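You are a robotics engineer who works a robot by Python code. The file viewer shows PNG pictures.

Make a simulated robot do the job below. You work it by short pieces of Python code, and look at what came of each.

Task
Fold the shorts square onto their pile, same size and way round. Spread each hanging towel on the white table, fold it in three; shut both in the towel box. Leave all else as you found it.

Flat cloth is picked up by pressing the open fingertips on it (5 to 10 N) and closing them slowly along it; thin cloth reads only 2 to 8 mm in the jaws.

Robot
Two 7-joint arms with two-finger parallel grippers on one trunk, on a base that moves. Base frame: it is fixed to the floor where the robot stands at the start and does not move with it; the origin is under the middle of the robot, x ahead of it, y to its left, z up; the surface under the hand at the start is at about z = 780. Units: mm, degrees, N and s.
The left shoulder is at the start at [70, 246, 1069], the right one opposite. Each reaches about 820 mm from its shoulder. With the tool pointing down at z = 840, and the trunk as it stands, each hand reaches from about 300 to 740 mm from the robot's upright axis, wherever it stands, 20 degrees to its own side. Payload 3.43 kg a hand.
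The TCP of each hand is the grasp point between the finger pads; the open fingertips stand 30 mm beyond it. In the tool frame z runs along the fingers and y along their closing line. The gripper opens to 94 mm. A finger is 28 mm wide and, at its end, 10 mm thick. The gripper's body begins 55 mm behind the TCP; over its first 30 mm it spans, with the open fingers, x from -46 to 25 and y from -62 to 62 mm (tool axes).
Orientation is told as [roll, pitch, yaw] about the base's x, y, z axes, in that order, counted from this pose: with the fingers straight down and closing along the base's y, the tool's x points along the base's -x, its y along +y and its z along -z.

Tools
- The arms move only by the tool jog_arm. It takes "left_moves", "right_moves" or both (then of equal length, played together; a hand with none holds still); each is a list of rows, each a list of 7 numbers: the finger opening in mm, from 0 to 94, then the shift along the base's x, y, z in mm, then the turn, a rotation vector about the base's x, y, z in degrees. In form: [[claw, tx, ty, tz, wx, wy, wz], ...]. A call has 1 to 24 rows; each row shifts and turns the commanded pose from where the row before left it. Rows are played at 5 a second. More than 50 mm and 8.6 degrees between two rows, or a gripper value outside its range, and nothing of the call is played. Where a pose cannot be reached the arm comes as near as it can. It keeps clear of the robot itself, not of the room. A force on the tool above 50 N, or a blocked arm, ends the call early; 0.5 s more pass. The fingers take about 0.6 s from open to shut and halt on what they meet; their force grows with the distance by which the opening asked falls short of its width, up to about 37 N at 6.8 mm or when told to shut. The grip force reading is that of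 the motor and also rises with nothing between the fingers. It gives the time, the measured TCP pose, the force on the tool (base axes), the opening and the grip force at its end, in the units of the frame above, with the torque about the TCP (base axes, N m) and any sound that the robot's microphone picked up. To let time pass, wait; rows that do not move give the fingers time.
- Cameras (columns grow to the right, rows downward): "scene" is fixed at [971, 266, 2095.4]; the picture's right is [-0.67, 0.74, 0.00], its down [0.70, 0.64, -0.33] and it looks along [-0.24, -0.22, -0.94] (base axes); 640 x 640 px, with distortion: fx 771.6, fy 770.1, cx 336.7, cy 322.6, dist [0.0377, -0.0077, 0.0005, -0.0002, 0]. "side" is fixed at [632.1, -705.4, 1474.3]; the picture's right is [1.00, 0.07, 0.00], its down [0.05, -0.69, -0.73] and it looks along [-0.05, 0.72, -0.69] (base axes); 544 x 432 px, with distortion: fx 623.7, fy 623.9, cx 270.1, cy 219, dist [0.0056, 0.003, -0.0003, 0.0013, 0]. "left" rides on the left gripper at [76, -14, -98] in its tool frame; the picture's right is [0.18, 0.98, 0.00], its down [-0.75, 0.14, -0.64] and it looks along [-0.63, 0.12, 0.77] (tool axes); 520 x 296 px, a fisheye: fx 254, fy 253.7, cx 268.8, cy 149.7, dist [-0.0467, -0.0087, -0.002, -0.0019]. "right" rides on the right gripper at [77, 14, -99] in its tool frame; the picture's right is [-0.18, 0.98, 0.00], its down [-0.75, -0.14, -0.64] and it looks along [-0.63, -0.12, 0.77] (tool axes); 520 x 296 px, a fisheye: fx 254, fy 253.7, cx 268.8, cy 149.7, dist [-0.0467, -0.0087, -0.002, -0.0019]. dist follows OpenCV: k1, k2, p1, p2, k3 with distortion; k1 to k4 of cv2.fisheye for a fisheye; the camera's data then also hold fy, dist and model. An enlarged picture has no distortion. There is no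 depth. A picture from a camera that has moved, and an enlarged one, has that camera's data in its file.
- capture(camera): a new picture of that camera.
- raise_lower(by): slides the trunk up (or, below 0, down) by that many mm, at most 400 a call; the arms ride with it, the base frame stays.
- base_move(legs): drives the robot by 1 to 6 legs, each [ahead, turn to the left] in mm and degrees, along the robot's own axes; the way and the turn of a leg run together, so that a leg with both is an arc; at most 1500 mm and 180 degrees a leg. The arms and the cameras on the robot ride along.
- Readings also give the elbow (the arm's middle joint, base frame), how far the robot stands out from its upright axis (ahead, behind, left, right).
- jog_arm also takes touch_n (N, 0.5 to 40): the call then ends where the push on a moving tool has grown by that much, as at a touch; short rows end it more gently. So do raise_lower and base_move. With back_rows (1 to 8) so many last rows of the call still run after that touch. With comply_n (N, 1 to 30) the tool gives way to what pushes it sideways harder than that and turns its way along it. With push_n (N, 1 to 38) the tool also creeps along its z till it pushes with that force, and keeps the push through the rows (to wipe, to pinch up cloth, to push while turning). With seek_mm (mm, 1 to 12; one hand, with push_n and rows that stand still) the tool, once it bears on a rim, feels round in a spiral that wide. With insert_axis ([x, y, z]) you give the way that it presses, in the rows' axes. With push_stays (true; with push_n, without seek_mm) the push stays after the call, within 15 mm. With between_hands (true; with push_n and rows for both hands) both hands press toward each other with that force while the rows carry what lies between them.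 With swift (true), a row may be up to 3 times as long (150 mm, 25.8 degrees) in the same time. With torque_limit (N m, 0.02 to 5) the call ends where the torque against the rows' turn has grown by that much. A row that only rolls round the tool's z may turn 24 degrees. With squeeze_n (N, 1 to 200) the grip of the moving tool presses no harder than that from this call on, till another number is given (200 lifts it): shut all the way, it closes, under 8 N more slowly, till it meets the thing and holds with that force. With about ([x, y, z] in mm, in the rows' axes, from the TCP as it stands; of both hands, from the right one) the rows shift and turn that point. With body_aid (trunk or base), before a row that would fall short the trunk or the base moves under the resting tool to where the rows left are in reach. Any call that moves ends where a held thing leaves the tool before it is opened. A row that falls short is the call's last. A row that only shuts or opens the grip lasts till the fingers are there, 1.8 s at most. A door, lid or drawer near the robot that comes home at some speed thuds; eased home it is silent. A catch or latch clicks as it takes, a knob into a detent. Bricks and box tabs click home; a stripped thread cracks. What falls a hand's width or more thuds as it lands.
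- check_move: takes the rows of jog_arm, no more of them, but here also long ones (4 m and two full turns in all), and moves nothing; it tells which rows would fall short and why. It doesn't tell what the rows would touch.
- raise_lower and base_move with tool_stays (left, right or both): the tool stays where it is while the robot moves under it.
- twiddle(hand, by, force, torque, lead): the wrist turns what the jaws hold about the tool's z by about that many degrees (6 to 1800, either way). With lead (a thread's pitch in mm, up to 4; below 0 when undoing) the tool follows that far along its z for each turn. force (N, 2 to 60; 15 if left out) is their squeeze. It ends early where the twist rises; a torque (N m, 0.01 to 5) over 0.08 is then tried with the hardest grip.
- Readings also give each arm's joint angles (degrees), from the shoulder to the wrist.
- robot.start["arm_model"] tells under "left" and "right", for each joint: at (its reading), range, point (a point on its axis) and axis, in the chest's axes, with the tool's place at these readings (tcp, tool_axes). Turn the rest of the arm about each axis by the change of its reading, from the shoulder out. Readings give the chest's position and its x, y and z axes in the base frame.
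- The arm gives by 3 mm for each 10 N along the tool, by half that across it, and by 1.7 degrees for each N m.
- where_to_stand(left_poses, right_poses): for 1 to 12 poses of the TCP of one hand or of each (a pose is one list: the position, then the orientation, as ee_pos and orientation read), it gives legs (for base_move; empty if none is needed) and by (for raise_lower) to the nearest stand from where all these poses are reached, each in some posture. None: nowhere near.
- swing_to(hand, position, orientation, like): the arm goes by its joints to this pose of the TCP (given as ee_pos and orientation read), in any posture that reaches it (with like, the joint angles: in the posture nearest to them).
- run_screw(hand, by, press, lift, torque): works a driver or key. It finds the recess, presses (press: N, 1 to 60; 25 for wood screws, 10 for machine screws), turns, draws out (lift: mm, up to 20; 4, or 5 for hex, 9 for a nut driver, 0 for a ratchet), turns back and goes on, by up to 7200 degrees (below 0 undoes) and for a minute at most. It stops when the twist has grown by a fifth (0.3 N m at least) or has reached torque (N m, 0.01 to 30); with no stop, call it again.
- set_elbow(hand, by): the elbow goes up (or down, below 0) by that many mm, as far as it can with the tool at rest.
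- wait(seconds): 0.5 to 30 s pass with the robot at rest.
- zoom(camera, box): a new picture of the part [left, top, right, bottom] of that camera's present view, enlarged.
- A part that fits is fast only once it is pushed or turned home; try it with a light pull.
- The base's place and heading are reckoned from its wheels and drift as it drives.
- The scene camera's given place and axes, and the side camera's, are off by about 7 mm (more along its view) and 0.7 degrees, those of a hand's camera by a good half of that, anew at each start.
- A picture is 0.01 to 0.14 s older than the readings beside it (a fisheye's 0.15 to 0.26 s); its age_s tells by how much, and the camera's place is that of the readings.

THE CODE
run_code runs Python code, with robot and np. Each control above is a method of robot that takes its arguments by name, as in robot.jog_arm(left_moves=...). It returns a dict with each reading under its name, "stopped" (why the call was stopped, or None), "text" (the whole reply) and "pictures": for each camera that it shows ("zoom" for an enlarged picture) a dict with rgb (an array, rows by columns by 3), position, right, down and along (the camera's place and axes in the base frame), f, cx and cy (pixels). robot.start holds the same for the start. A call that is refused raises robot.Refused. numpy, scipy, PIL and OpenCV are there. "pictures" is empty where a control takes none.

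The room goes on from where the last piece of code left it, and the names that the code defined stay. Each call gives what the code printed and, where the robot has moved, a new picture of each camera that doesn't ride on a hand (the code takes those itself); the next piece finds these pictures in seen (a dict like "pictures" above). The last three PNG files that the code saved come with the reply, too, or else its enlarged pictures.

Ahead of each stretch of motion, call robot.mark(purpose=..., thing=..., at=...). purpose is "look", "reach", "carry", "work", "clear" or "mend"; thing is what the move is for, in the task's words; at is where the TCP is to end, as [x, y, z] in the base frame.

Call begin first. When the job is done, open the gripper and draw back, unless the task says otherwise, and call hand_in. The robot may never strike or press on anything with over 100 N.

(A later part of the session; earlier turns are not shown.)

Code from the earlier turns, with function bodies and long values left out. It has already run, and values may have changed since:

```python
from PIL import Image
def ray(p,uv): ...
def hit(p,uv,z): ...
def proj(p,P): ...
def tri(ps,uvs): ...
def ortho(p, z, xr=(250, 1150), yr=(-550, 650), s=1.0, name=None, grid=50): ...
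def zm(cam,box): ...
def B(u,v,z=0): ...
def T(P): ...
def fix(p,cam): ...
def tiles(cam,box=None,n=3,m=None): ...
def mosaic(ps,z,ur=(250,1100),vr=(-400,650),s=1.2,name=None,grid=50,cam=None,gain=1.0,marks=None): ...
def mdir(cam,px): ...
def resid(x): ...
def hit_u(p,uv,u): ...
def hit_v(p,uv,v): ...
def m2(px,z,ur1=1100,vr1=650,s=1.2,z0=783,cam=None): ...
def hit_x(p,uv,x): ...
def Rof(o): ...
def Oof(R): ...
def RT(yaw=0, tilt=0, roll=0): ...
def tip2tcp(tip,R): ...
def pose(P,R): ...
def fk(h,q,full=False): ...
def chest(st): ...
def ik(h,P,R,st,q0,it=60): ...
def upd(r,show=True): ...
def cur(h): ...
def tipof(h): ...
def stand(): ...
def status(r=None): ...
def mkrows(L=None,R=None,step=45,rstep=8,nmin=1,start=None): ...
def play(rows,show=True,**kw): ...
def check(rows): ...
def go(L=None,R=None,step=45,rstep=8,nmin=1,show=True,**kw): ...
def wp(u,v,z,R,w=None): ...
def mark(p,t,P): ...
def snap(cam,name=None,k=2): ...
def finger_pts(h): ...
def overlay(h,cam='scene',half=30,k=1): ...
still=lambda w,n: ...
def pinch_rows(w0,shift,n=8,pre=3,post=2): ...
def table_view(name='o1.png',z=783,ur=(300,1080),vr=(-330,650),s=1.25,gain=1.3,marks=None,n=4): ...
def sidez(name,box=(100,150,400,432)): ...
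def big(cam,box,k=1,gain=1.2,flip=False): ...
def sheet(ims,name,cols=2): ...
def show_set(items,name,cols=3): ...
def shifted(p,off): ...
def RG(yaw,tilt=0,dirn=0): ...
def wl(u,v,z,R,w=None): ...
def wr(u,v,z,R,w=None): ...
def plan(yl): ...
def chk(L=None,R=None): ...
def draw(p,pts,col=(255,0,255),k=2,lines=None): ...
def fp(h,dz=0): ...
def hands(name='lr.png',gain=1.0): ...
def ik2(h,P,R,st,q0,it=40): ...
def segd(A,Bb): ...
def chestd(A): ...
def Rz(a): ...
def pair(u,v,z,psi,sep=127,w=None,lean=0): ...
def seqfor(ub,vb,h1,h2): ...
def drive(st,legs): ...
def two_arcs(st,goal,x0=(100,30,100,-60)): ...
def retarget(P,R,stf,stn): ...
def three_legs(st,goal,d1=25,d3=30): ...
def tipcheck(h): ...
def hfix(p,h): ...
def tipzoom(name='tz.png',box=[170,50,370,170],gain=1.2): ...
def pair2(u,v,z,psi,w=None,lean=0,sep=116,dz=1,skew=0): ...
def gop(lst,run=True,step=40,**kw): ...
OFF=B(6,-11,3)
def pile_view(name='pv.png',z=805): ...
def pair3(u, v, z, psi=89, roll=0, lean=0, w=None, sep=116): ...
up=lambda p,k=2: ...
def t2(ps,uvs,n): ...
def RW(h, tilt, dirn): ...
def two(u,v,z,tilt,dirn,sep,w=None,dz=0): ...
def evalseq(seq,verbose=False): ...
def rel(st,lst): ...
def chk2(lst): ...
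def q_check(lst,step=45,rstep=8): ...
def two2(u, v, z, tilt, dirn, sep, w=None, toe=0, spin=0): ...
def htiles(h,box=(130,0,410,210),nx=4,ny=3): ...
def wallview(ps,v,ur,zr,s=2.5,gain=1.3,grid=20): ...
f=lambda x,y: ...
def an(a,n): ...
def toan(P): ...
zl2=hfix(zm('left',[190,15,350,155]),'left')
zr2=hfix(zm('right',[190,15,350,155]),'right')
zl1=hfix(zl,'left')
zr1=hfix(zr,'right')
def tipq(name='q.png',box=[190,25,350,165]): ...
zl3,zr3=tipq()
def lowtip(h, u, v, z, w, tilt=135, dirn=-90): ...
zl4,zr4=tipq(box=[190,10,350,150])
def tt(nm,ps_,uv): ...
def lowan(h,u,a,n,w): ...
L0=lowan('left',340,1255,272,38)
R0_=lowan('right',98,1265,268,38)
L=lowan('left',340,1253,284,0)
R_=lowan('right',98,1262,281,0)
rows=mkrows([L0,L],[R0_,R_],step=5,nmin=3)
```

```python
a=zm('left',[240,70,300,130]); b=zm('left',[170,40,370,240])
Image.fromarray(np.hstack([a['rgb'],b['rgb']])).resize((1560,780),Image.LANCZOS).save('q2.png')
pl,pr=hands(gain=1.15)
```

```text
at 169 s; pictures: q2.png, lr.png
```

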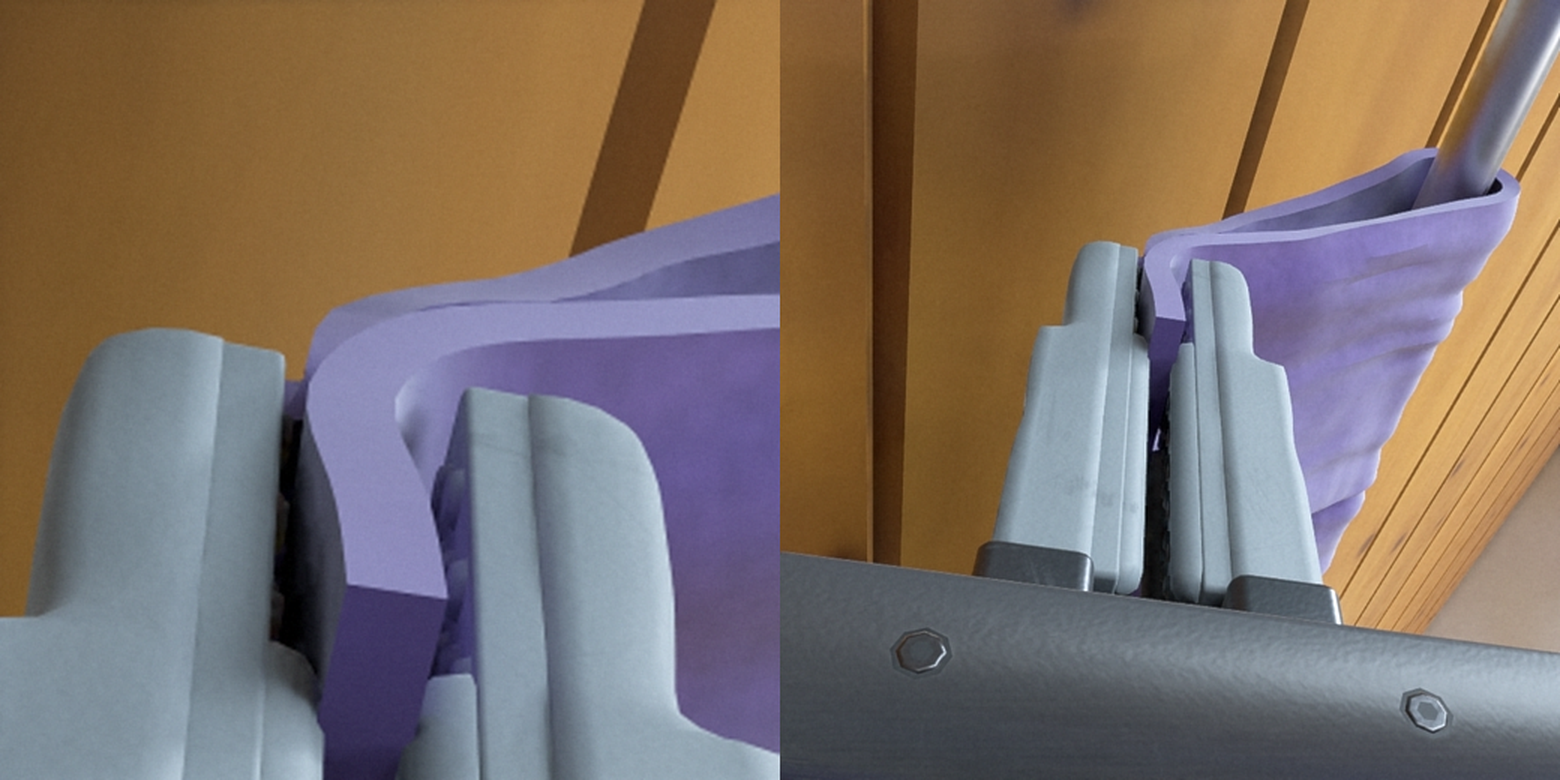

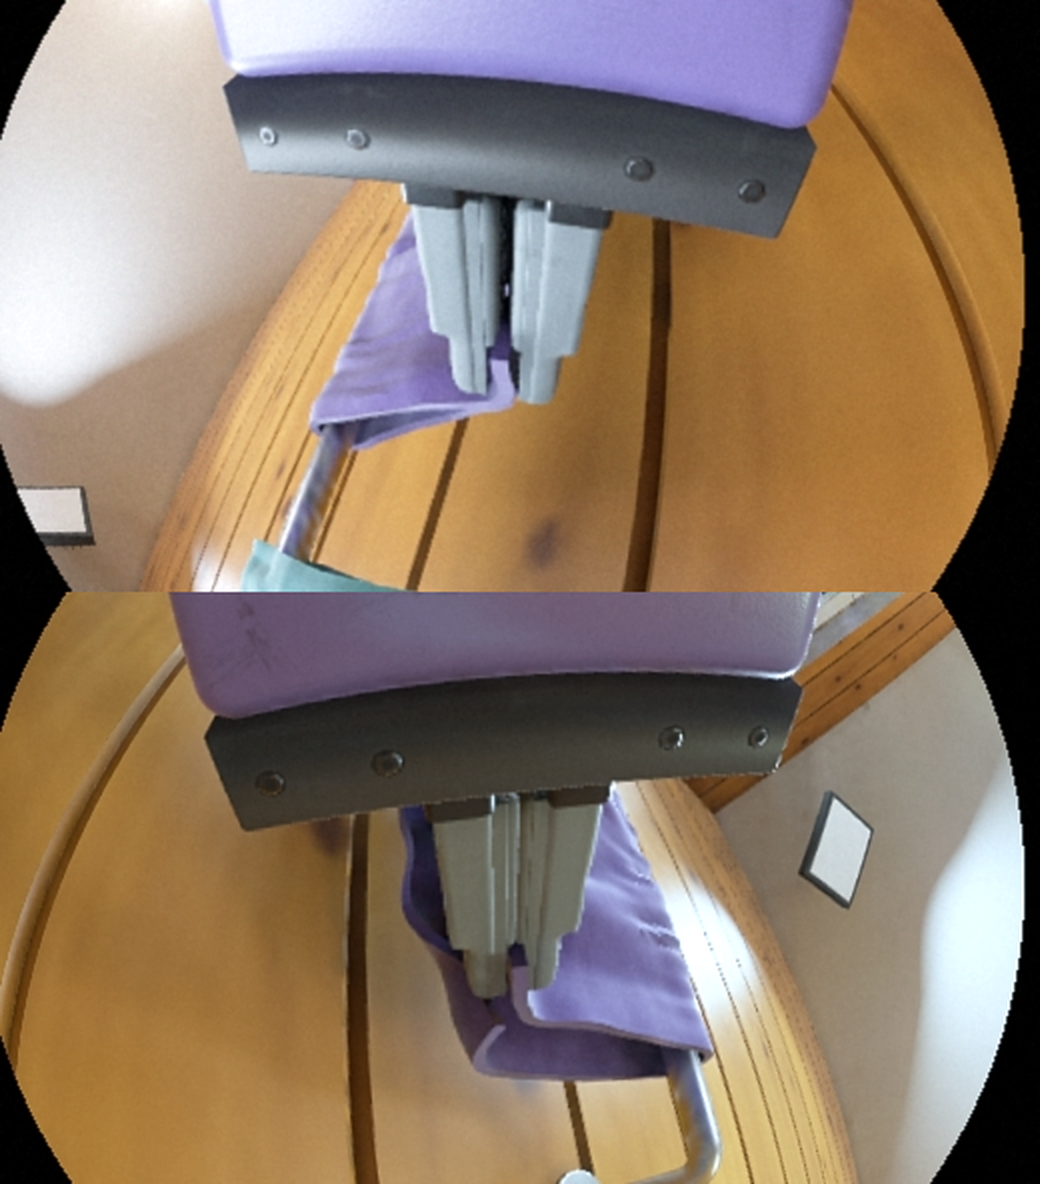

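```python
L=wp(340,-671,1090,RW('left',135,-90),20)
mark('mend','lilac hanging towel',L[0])
P,R=cur('left'); d=L[0]-P
rows={'left':[[16,*(d*0.2),0,0,0],[20,*(d*0.4),0,0,0],[20,*(d*0.4),0,0,0]]}
r=play({h:[[float(x) for x in a] for a in v] for h,v in rows.items()})
a=zm('left',[230,60,320,150]); b=zm('left',[170,40,370,240])
Image.fromarray(np.hstack([a['rgb'],b['rgb']])).resize((1560,780),Image.LANCZOS).save('q2.png')
```

```text
l tip [ 339.6 -672.  1088.1] o [1.348e+02 1.000e-01 1.800e+02] w 19.9 g 0.1 F [5.7 2.5 5.5] q [  82   -8   13   48 -140 -127  119]
r tip [  97.5 -693.7 1090.9] o [-1.349e+02 -1.000e-01 -2.000e-01] w 3.0 g 33.9 F [-8.   3.9  8.2] q [  78  -10    6   36 -142 -115  117]
stand (np.float64(230.5), np.float64(37.6), np.float64(-90.8), 1254.9) t 169.6 []
at 170 s; pictures: scene, side, q2.png
```

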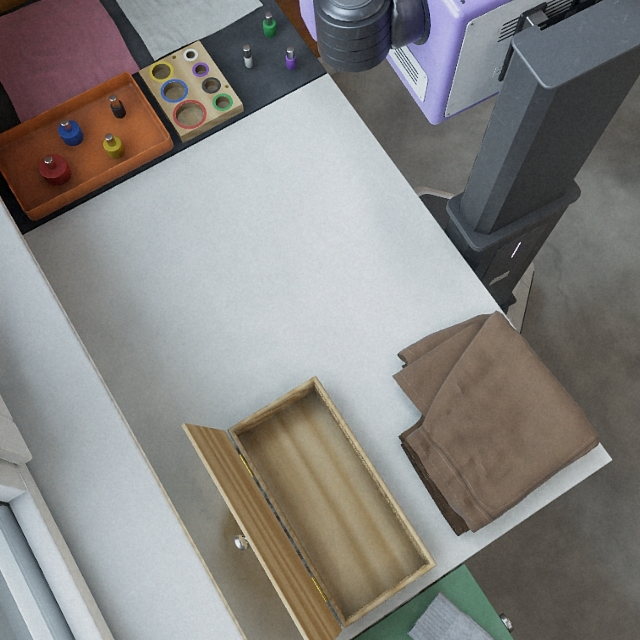

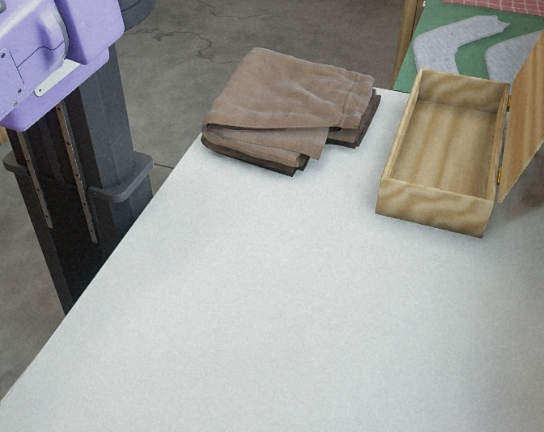

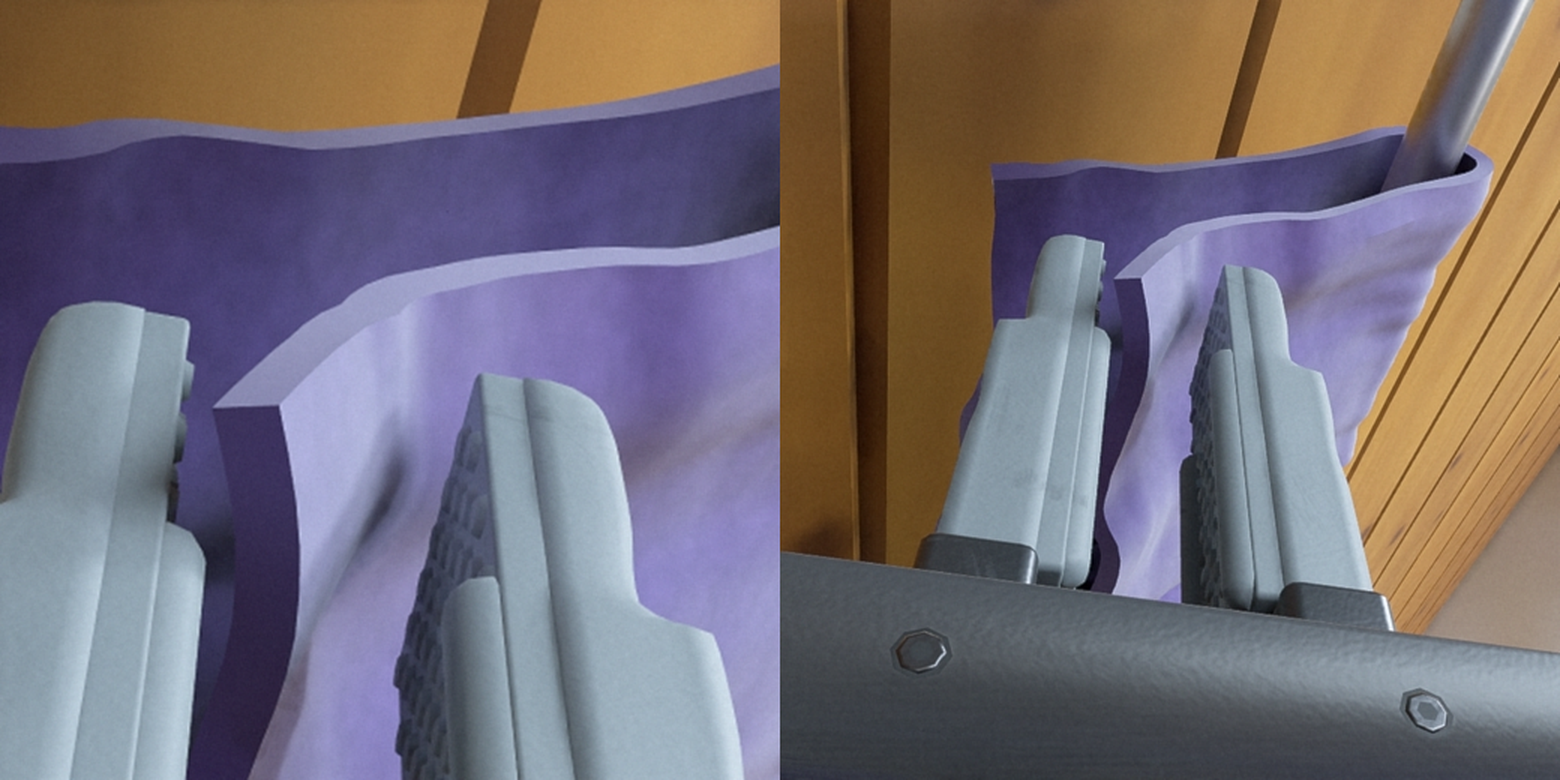

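```python
mark('reach','lilac hanging towel',cur('left')[0]+B(0,-3,7))
d=B(1,-3,7)
rows={'left':[[18,*(d*0.5),0,0,0],[12,*(d*0.5),0,0,0],[0,0,0,0,0,0,0],[0,0,0,0,0,0,0]]}
r=play({h:[[float(x) for x in a] for a in v] for h,v in rows.items()})
zl6,zr6=tipq(box=[190,15,350,155])
```

```text
l tip [ 341.7 -674.8 1095.1] o [1.349e+02 1.000e-01 1.800e+02] w 6.7 g 17.9 F [5.5 3.3 5.7] q [  84   -8   12   49 -140 -126  119]
r tip [  97.5 -693.7 1090.9] o [-1.349e+02 -1.000e-01 -2.000e-01] w 3.0 g 34.2 F [-7.8  3.9  8.3] q [  78  -10    6   36 -142 -115  117]
stand (np.float64(230.5), np.float64(37.6), np.float64(-90.8), 1254.9) t 175.7 []
at 176 s; pictures: scene, side, q.png
```

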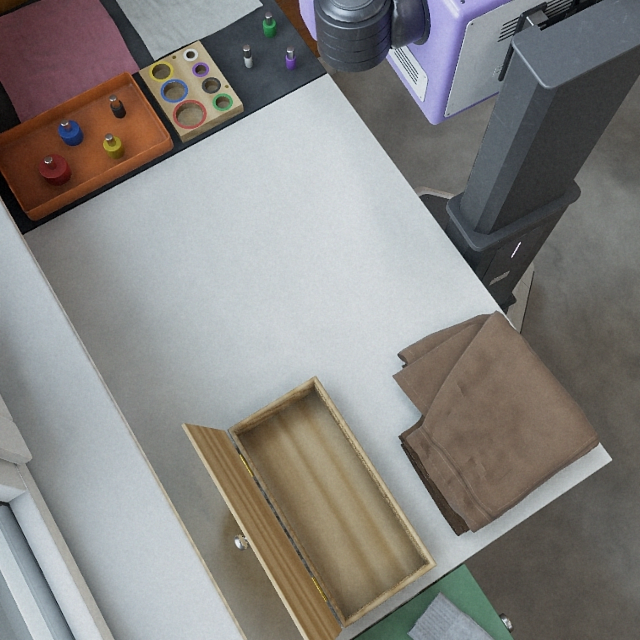

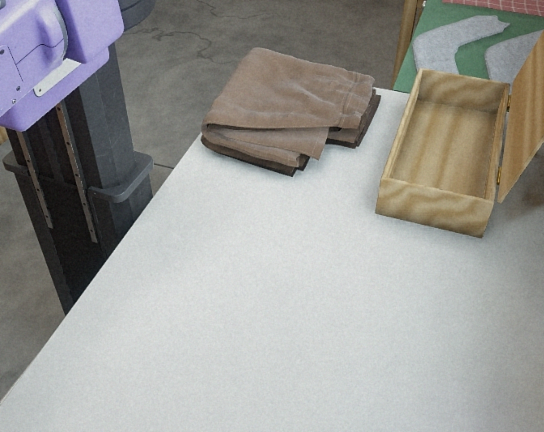

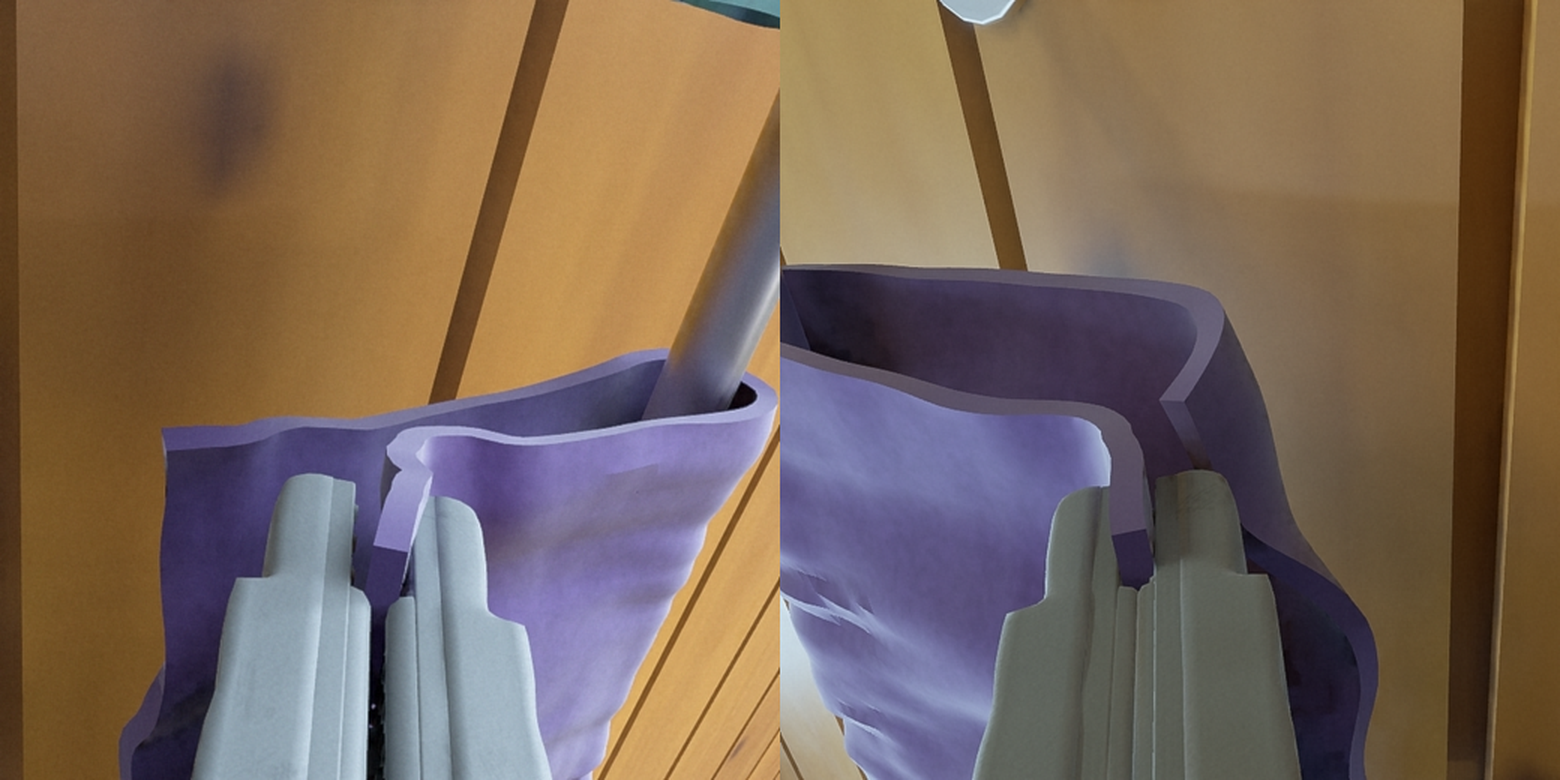

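```python
seq=[two(219,-630,1140,112,-90,250,0),two(222,-540,1190,75,-90,252,0),two(225,-440,1185,36,-90.8,252,0)]
mark('carry','lilac towel',seq[-1][0][0])
r=gop(seq,step=35)
pl,pr=hands(gain=1.1)
```

```text
13 rows: every row is in reach
l tip [ 349.9 -440.9 1185.8] o [3.620e+01 1.000e-01 1.795e+02] w 2.9 g 37.2 F [1.5 1.  1.1] q [167  25  36 130 -62 -51   4]
r tip [  99.1 -438.8 1185.1] o [-36.3   0.   -0.3] w 2.9 g 33.1 F [-2.   0.2  1.3] q [167  25  36 130 -62 -50   3]
stand (np.float64(230.4), np.float64(37.8), np.float64(-90.8), 1254.9) t 179.2 []
at 179 s; pictures: scene, side, lr.png
```

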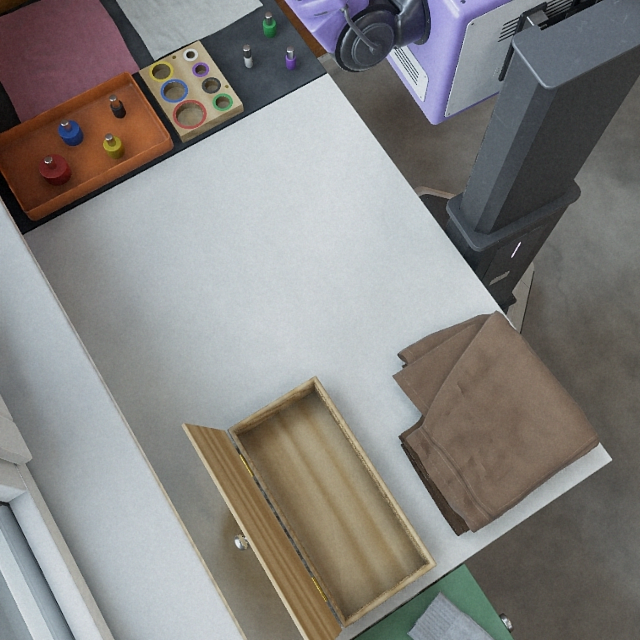

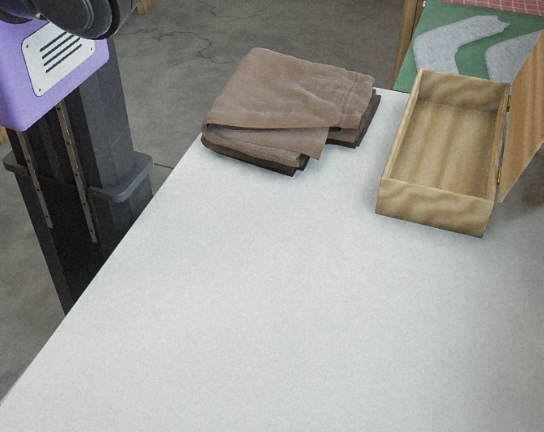

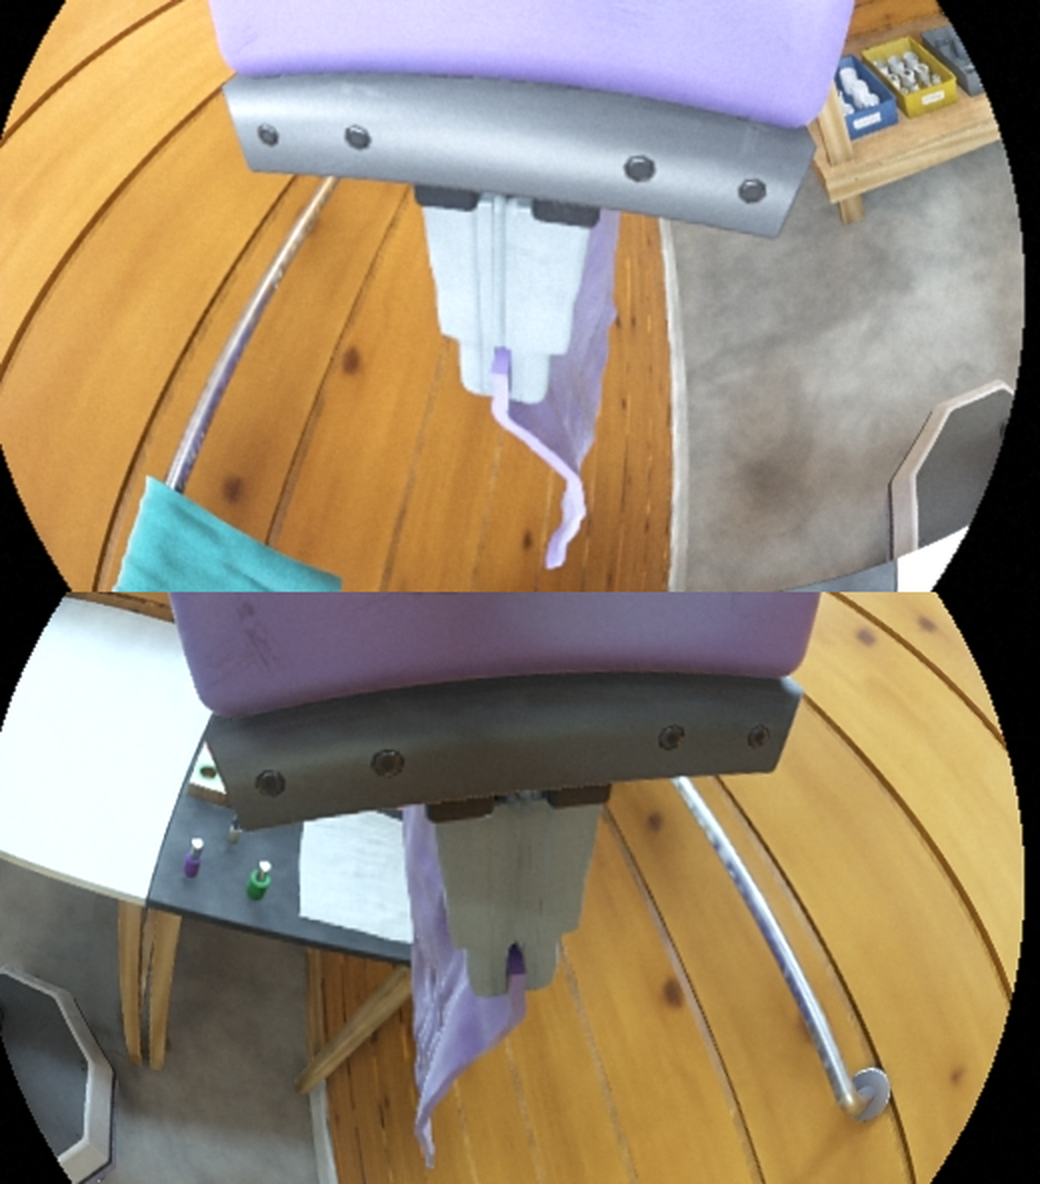

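```python
mark('carry','lilac towel',B(708,163,1185))
r=upd(robot.base_move(legs=[[0,90.8]]))
pl,pr=hands(gain=1.0)
```

```text
l tip [ 713.3  143.1 1185.3] o [ 36.1   0.4 -92. ] w 2.9 g 37.4 F [-1.2  1.4  0.9] q [167  25  36 130 -62 -52   4]
r tip [ 702.5 -108.4 1184.9] o [-36.2  -0.1  87.8] w 2.9 g 32.6 F [-0.1 -1.8  1.3] q [168  25  36 130 -62 -50   3]
stand (np.float64(230.6), np.float64(37.4), np.float64(-2.5), 1254.9) t 183.6 []
at 184 s; pictures: scene, side, lr.png
```

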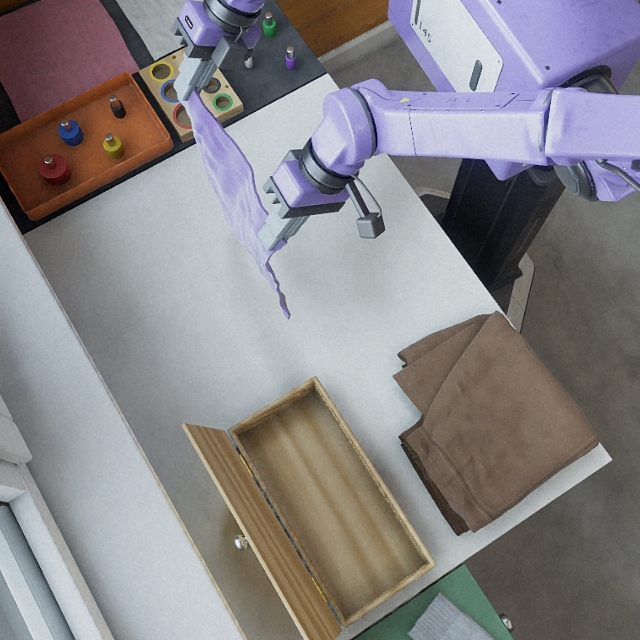

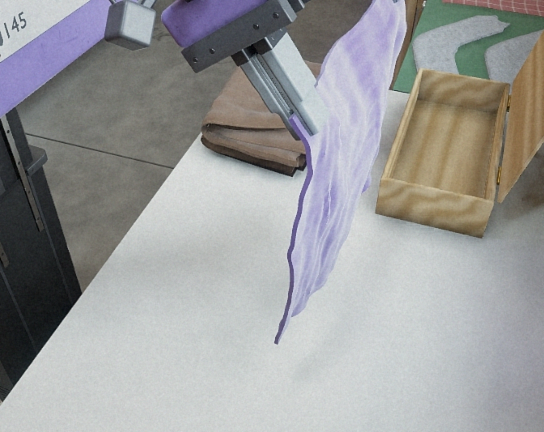

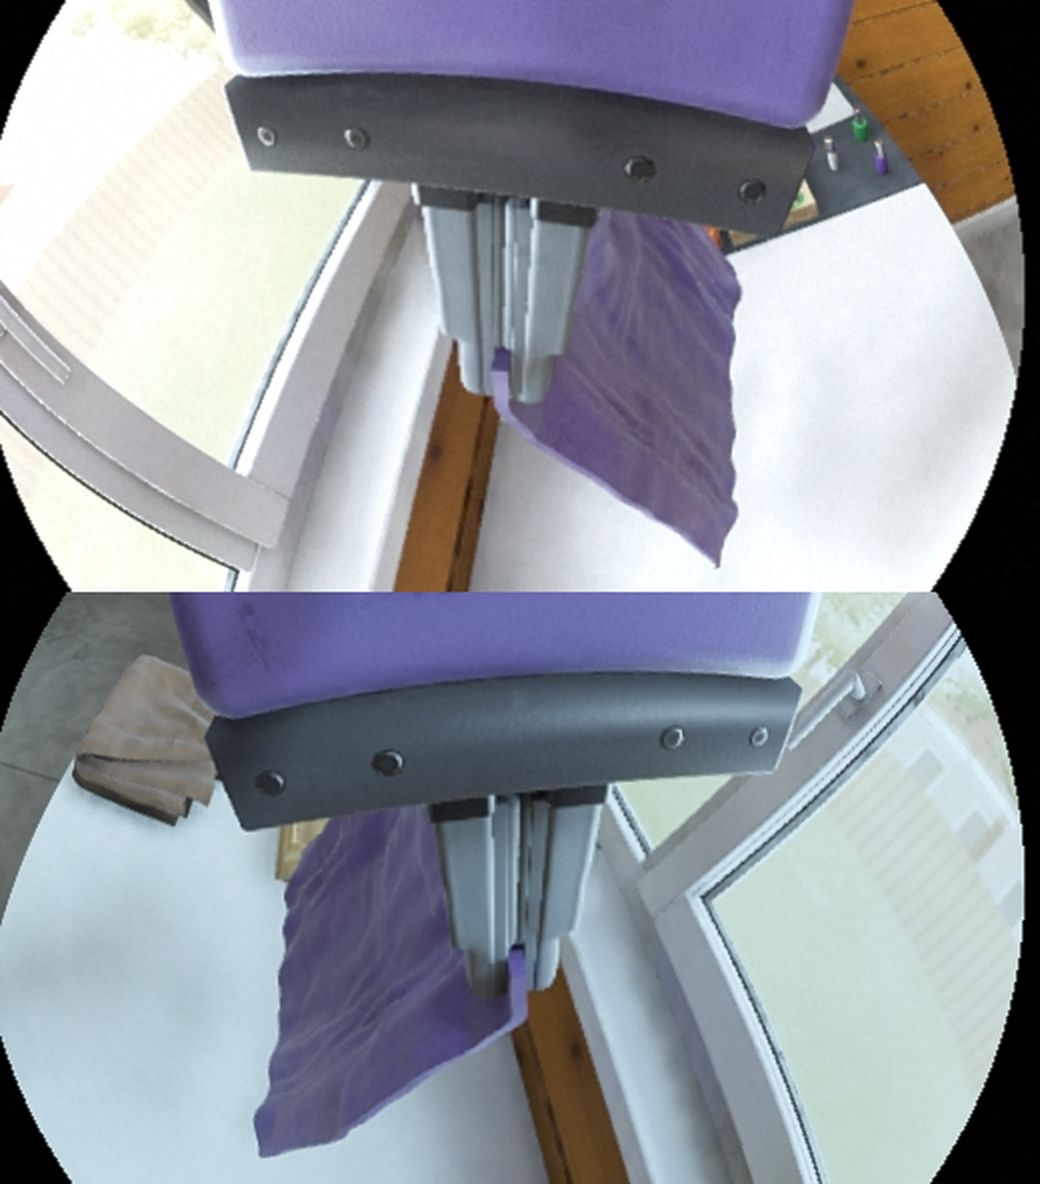

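```python
print(T(OFF))
ims=[];zz=[]
for h,cam in (('left','scene'),('right','scene'),('right','side')):
    im,z=overlay(h,cam,half=40); ims.append(np.array(Image.fromarray(im).resize((640,640)))); zz.append(z); print(im.shape)
Image.fromarray(np.hstack(ims)).save('q.png')
sc=fix(snap('scene'),'scene'); sd=fix(snap('side'),'side')
X,e=tri([sc,sd],[(289,317),(366,190)]); print('left bottom corner',T(X),e)
print(T(hit_v(sd,(277,343),-135)) if True else 0)
```

```text
[  6. -11.   3.]
(640, 640, 3)
(640, 640, 3)
(435, 544, 3)
left bottom corner [712.97969617 148.26409833 908.5       ] [1.0, 1.0]
[691.54652448  54.15315767 912.9       ]
at 186 s; pictures: q.png
```

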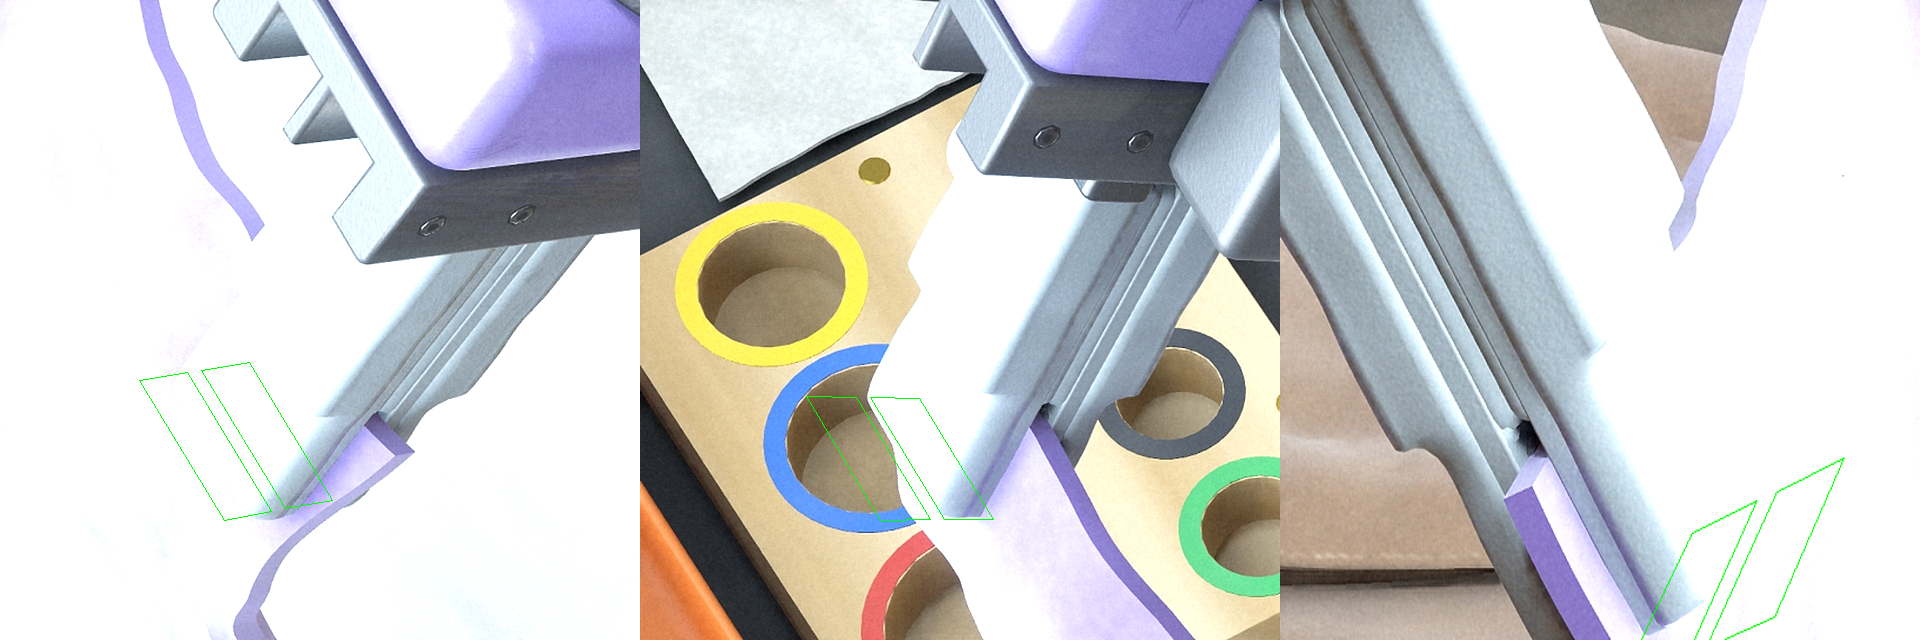

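```python
seq=[two(800,28,1130,40,0,252,0),two(835,30,1078,42,0,252,0),two(790,30,1035,43,0,252,0),two(570,30,830,46,0,253,0),two(520,30,796,46,0,253,0)]
mark('work','spread lilac towel on the white table',seq[-1][0][0])
r=gop(seq,step=32)
t=table_view('o1.png',z=786,ur=(400,900),vr=(-200,300),s=2.0,gain=1.05)
```

```text
20 rows: every row is in reach
l tip [520.1 156.2 795.8] o [ 45.9  -0.1 -90. ] w 2.9 g 37.3 F [-1.6  2.1  2.2] q [  77    5   25  127 -129 -120  110]
r tip [520.1 -97.2 796.2] o [-45.9   0.1  90.2] w 2.9 g 32.7 F [-0.  -2.9  2.8] q [  79    5   24  127 -135 -114  104]
stand (np.float64(230.7), np.float64(38.1), np.float64(-2.6), 1255.3) t 190.3 []
at 190 s; pictures: scene, side, o1.png
```

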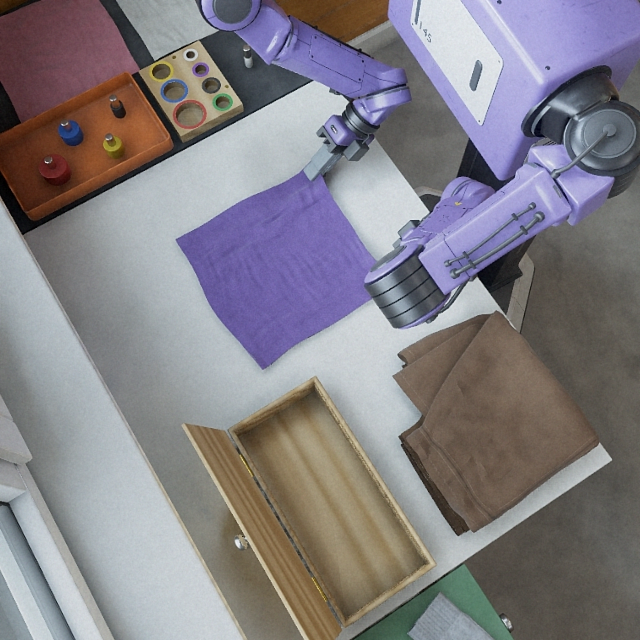

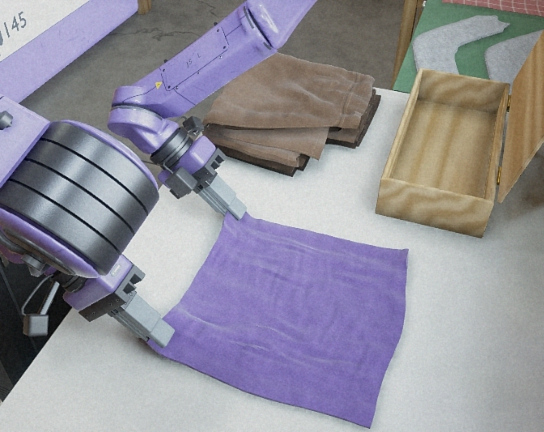

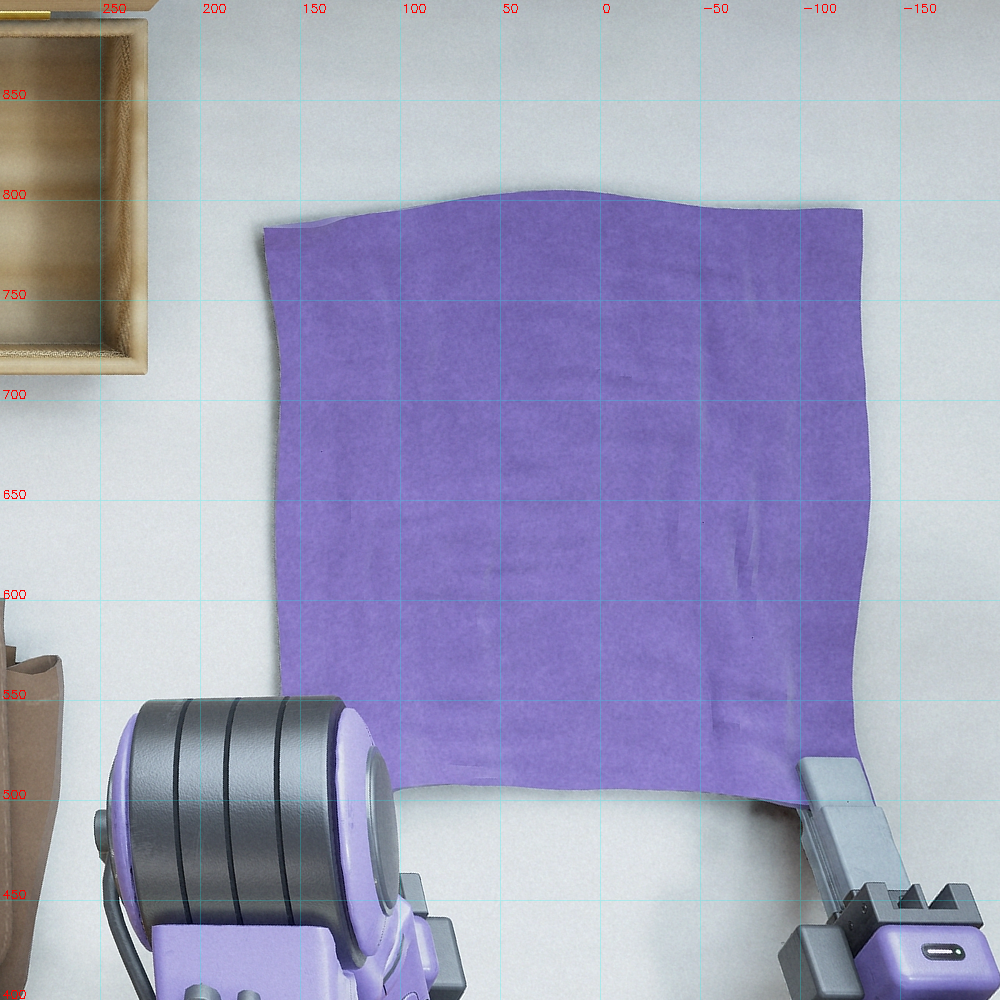

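```python
OFF=B(-2,-7,3)
mark('clear','lilac towel',two(492,30,838,42,0,253,30)[0][0])
hov=(wp(772,145,815,RW('left',-5,0),50),wp(777,-98,815,RW('right',-5,0),50))
seq=[two(517,30,803,46,0,253,20),two(492,30,836,42,0,253,30),two(630,27,875,22,0,250,45),hov]
rows=mkrows([a for a,b in seq],[b for a,b in seq],step=40)
rows={h:[[12.,0,0,3.,0,0,0]]+[v[0][:3]+[v[0][3]-3]+v[0][4:]]+v[1:] for h,v in rows.items()}
if 'every row' in check(rows):
    r=play(rows)
    t=table_view('o1.png',z=786,ur=(400,900),vr=(-200,300),s=2.0,gain=1.05)
    pl,pr=hands()
```

```text
13 rows: every row is in reach
l tip [772.1 144.7 815.2] o [ -4.9   0.2 -90. ] w 50.9 g 0.0 F [0.3 0.3 0. ] q [ 92  15  44  70 -47 -61 -27]
r tip [777.1 -97.7 814.6] o [ 5.   0.1 89.9] w 48.5 g 0.0 F [-0.   0.4 -0.3] q [ 91   9  44  63 -42 -64 -34]
stand (np.float64(230.9), np.float64(37.9), np.float64(-2.6), 1255.1) t 194.5 []
at 195 s; pictures: scene, side, o1.png, lr.png
```

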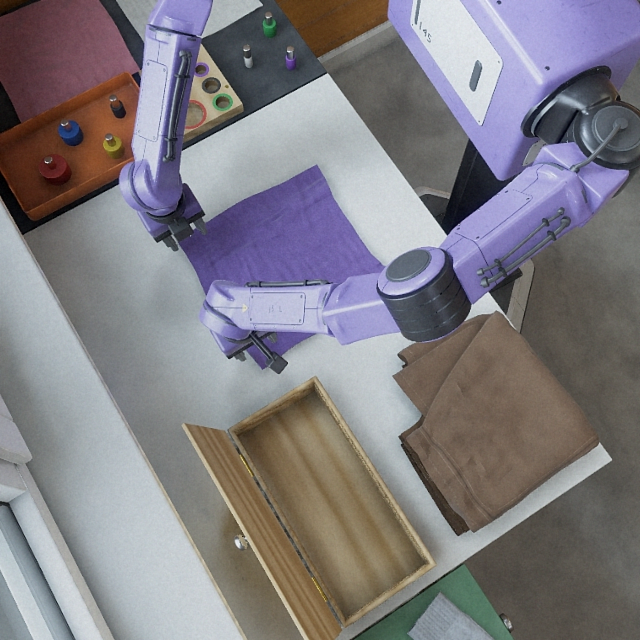

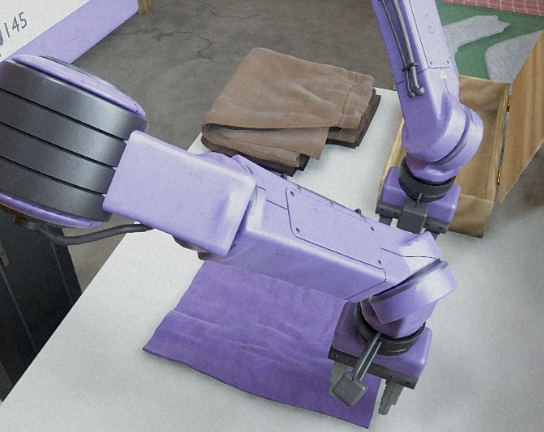

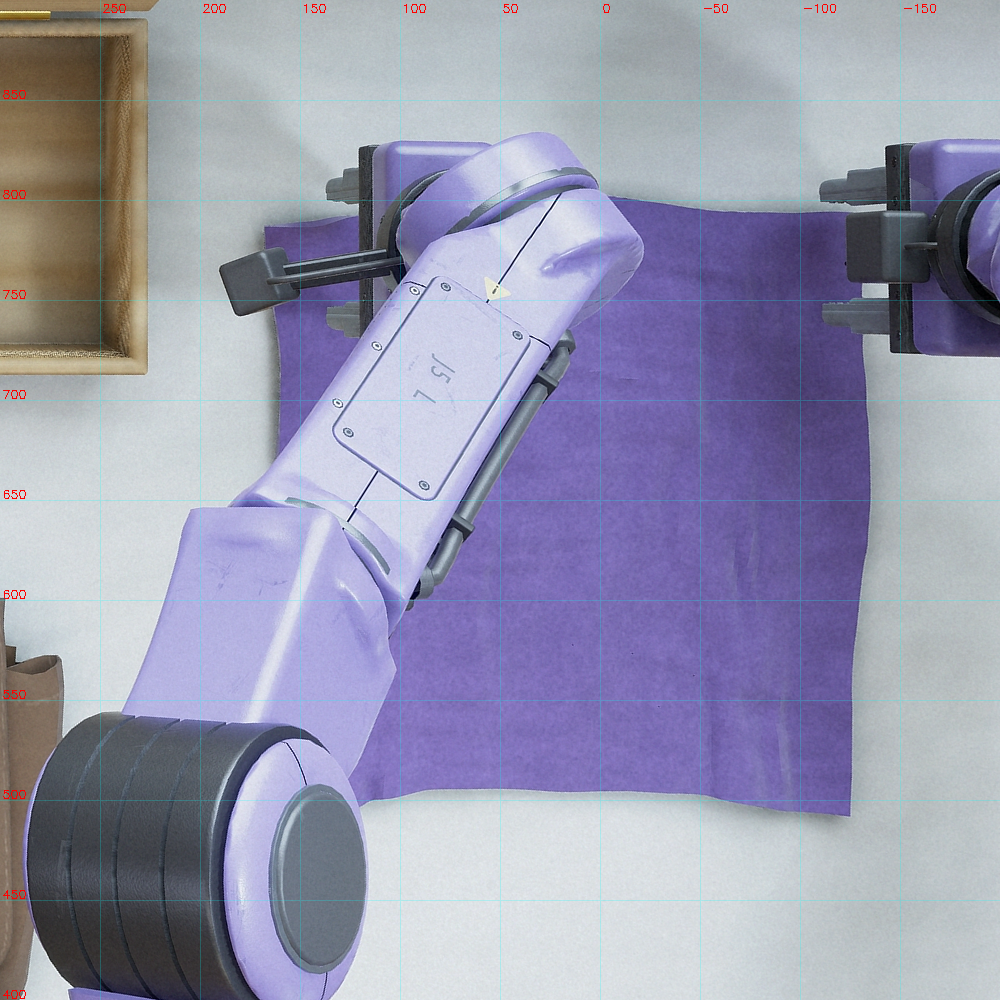

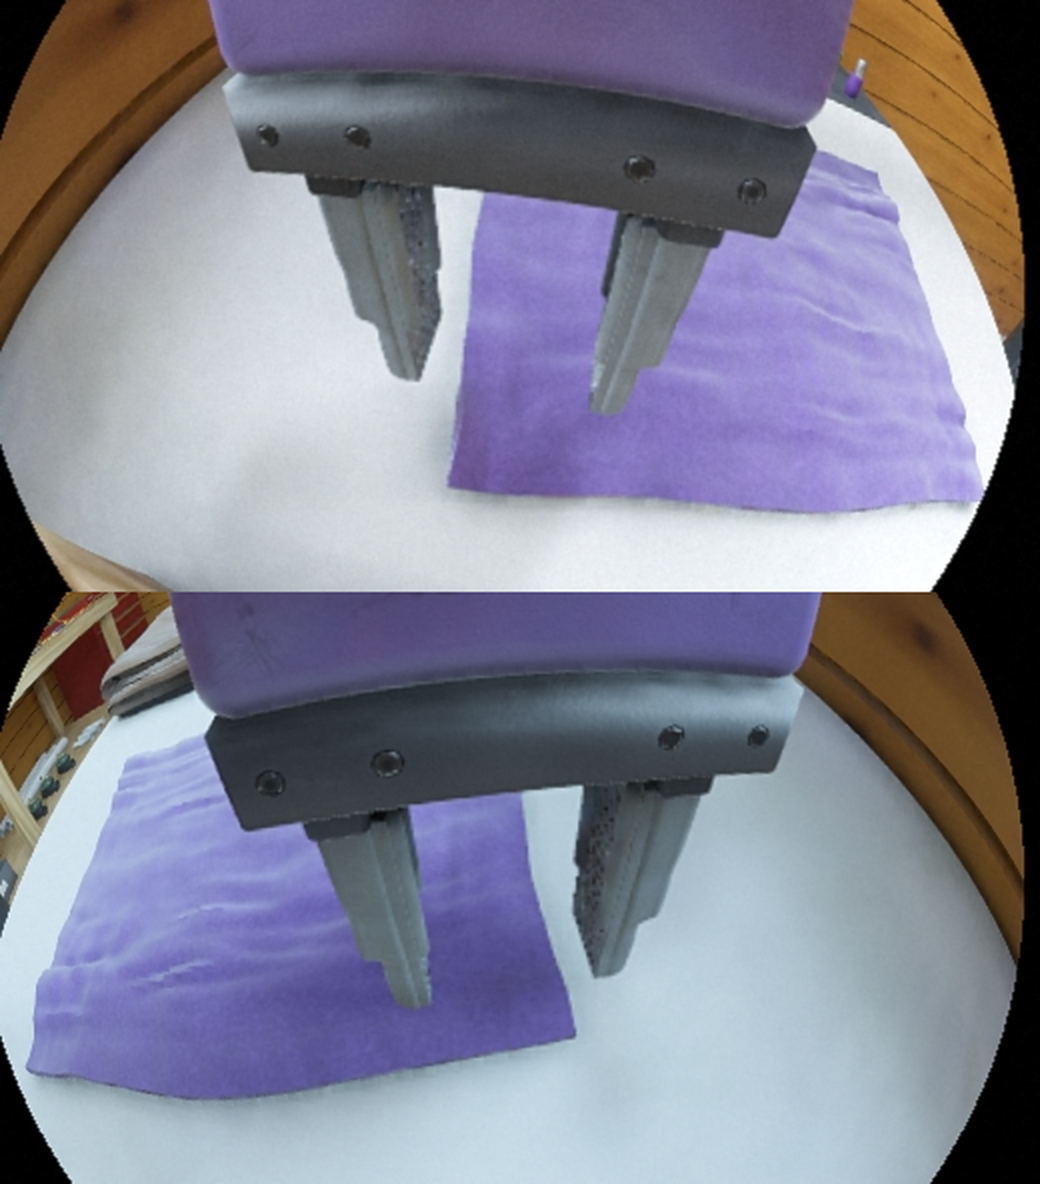

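```python
def handmap(name='m.png',z=786,half=(70,60),s=4,gain=1.1,hs=('left','right')):
    ims=[]
    for h in hs:
        c=tipof(h); ps_=[hfix(snap(h),h)]+[hfix(zm(h,b),h) for b in ([150,0,290,140],[250,0,390,140],[150,80,290,220],[250,80,390,220])]
        ur=(int(c[0]-half[0]),int(c[0]-half[0])+2*half[0]); vr=(int(c[1]-half[1]),int(c[1]-half[1])+2*half[1])
        a=mosaic(ps_[1:],z,ur=ur,vr=vr,s=s,grid=20,gain=gain,marks=[T(f) for f in finger_pts(h)])
        ims.append(a)
    Image.fromarray(np.hstack(ims)).save(name)
handmap()
pL=hfix(snap('left'),'left');pR=hfix(snap('right'),'right')
Image.fromarray(np.hstack([mosaic([p_],786,ur=(450,850),vr=(-170,230),s=2,grid=50) for p_ in (pL,pR)])).save('m2.png')
```

```text
at 195 s; pictures: m.png, m2.png
```

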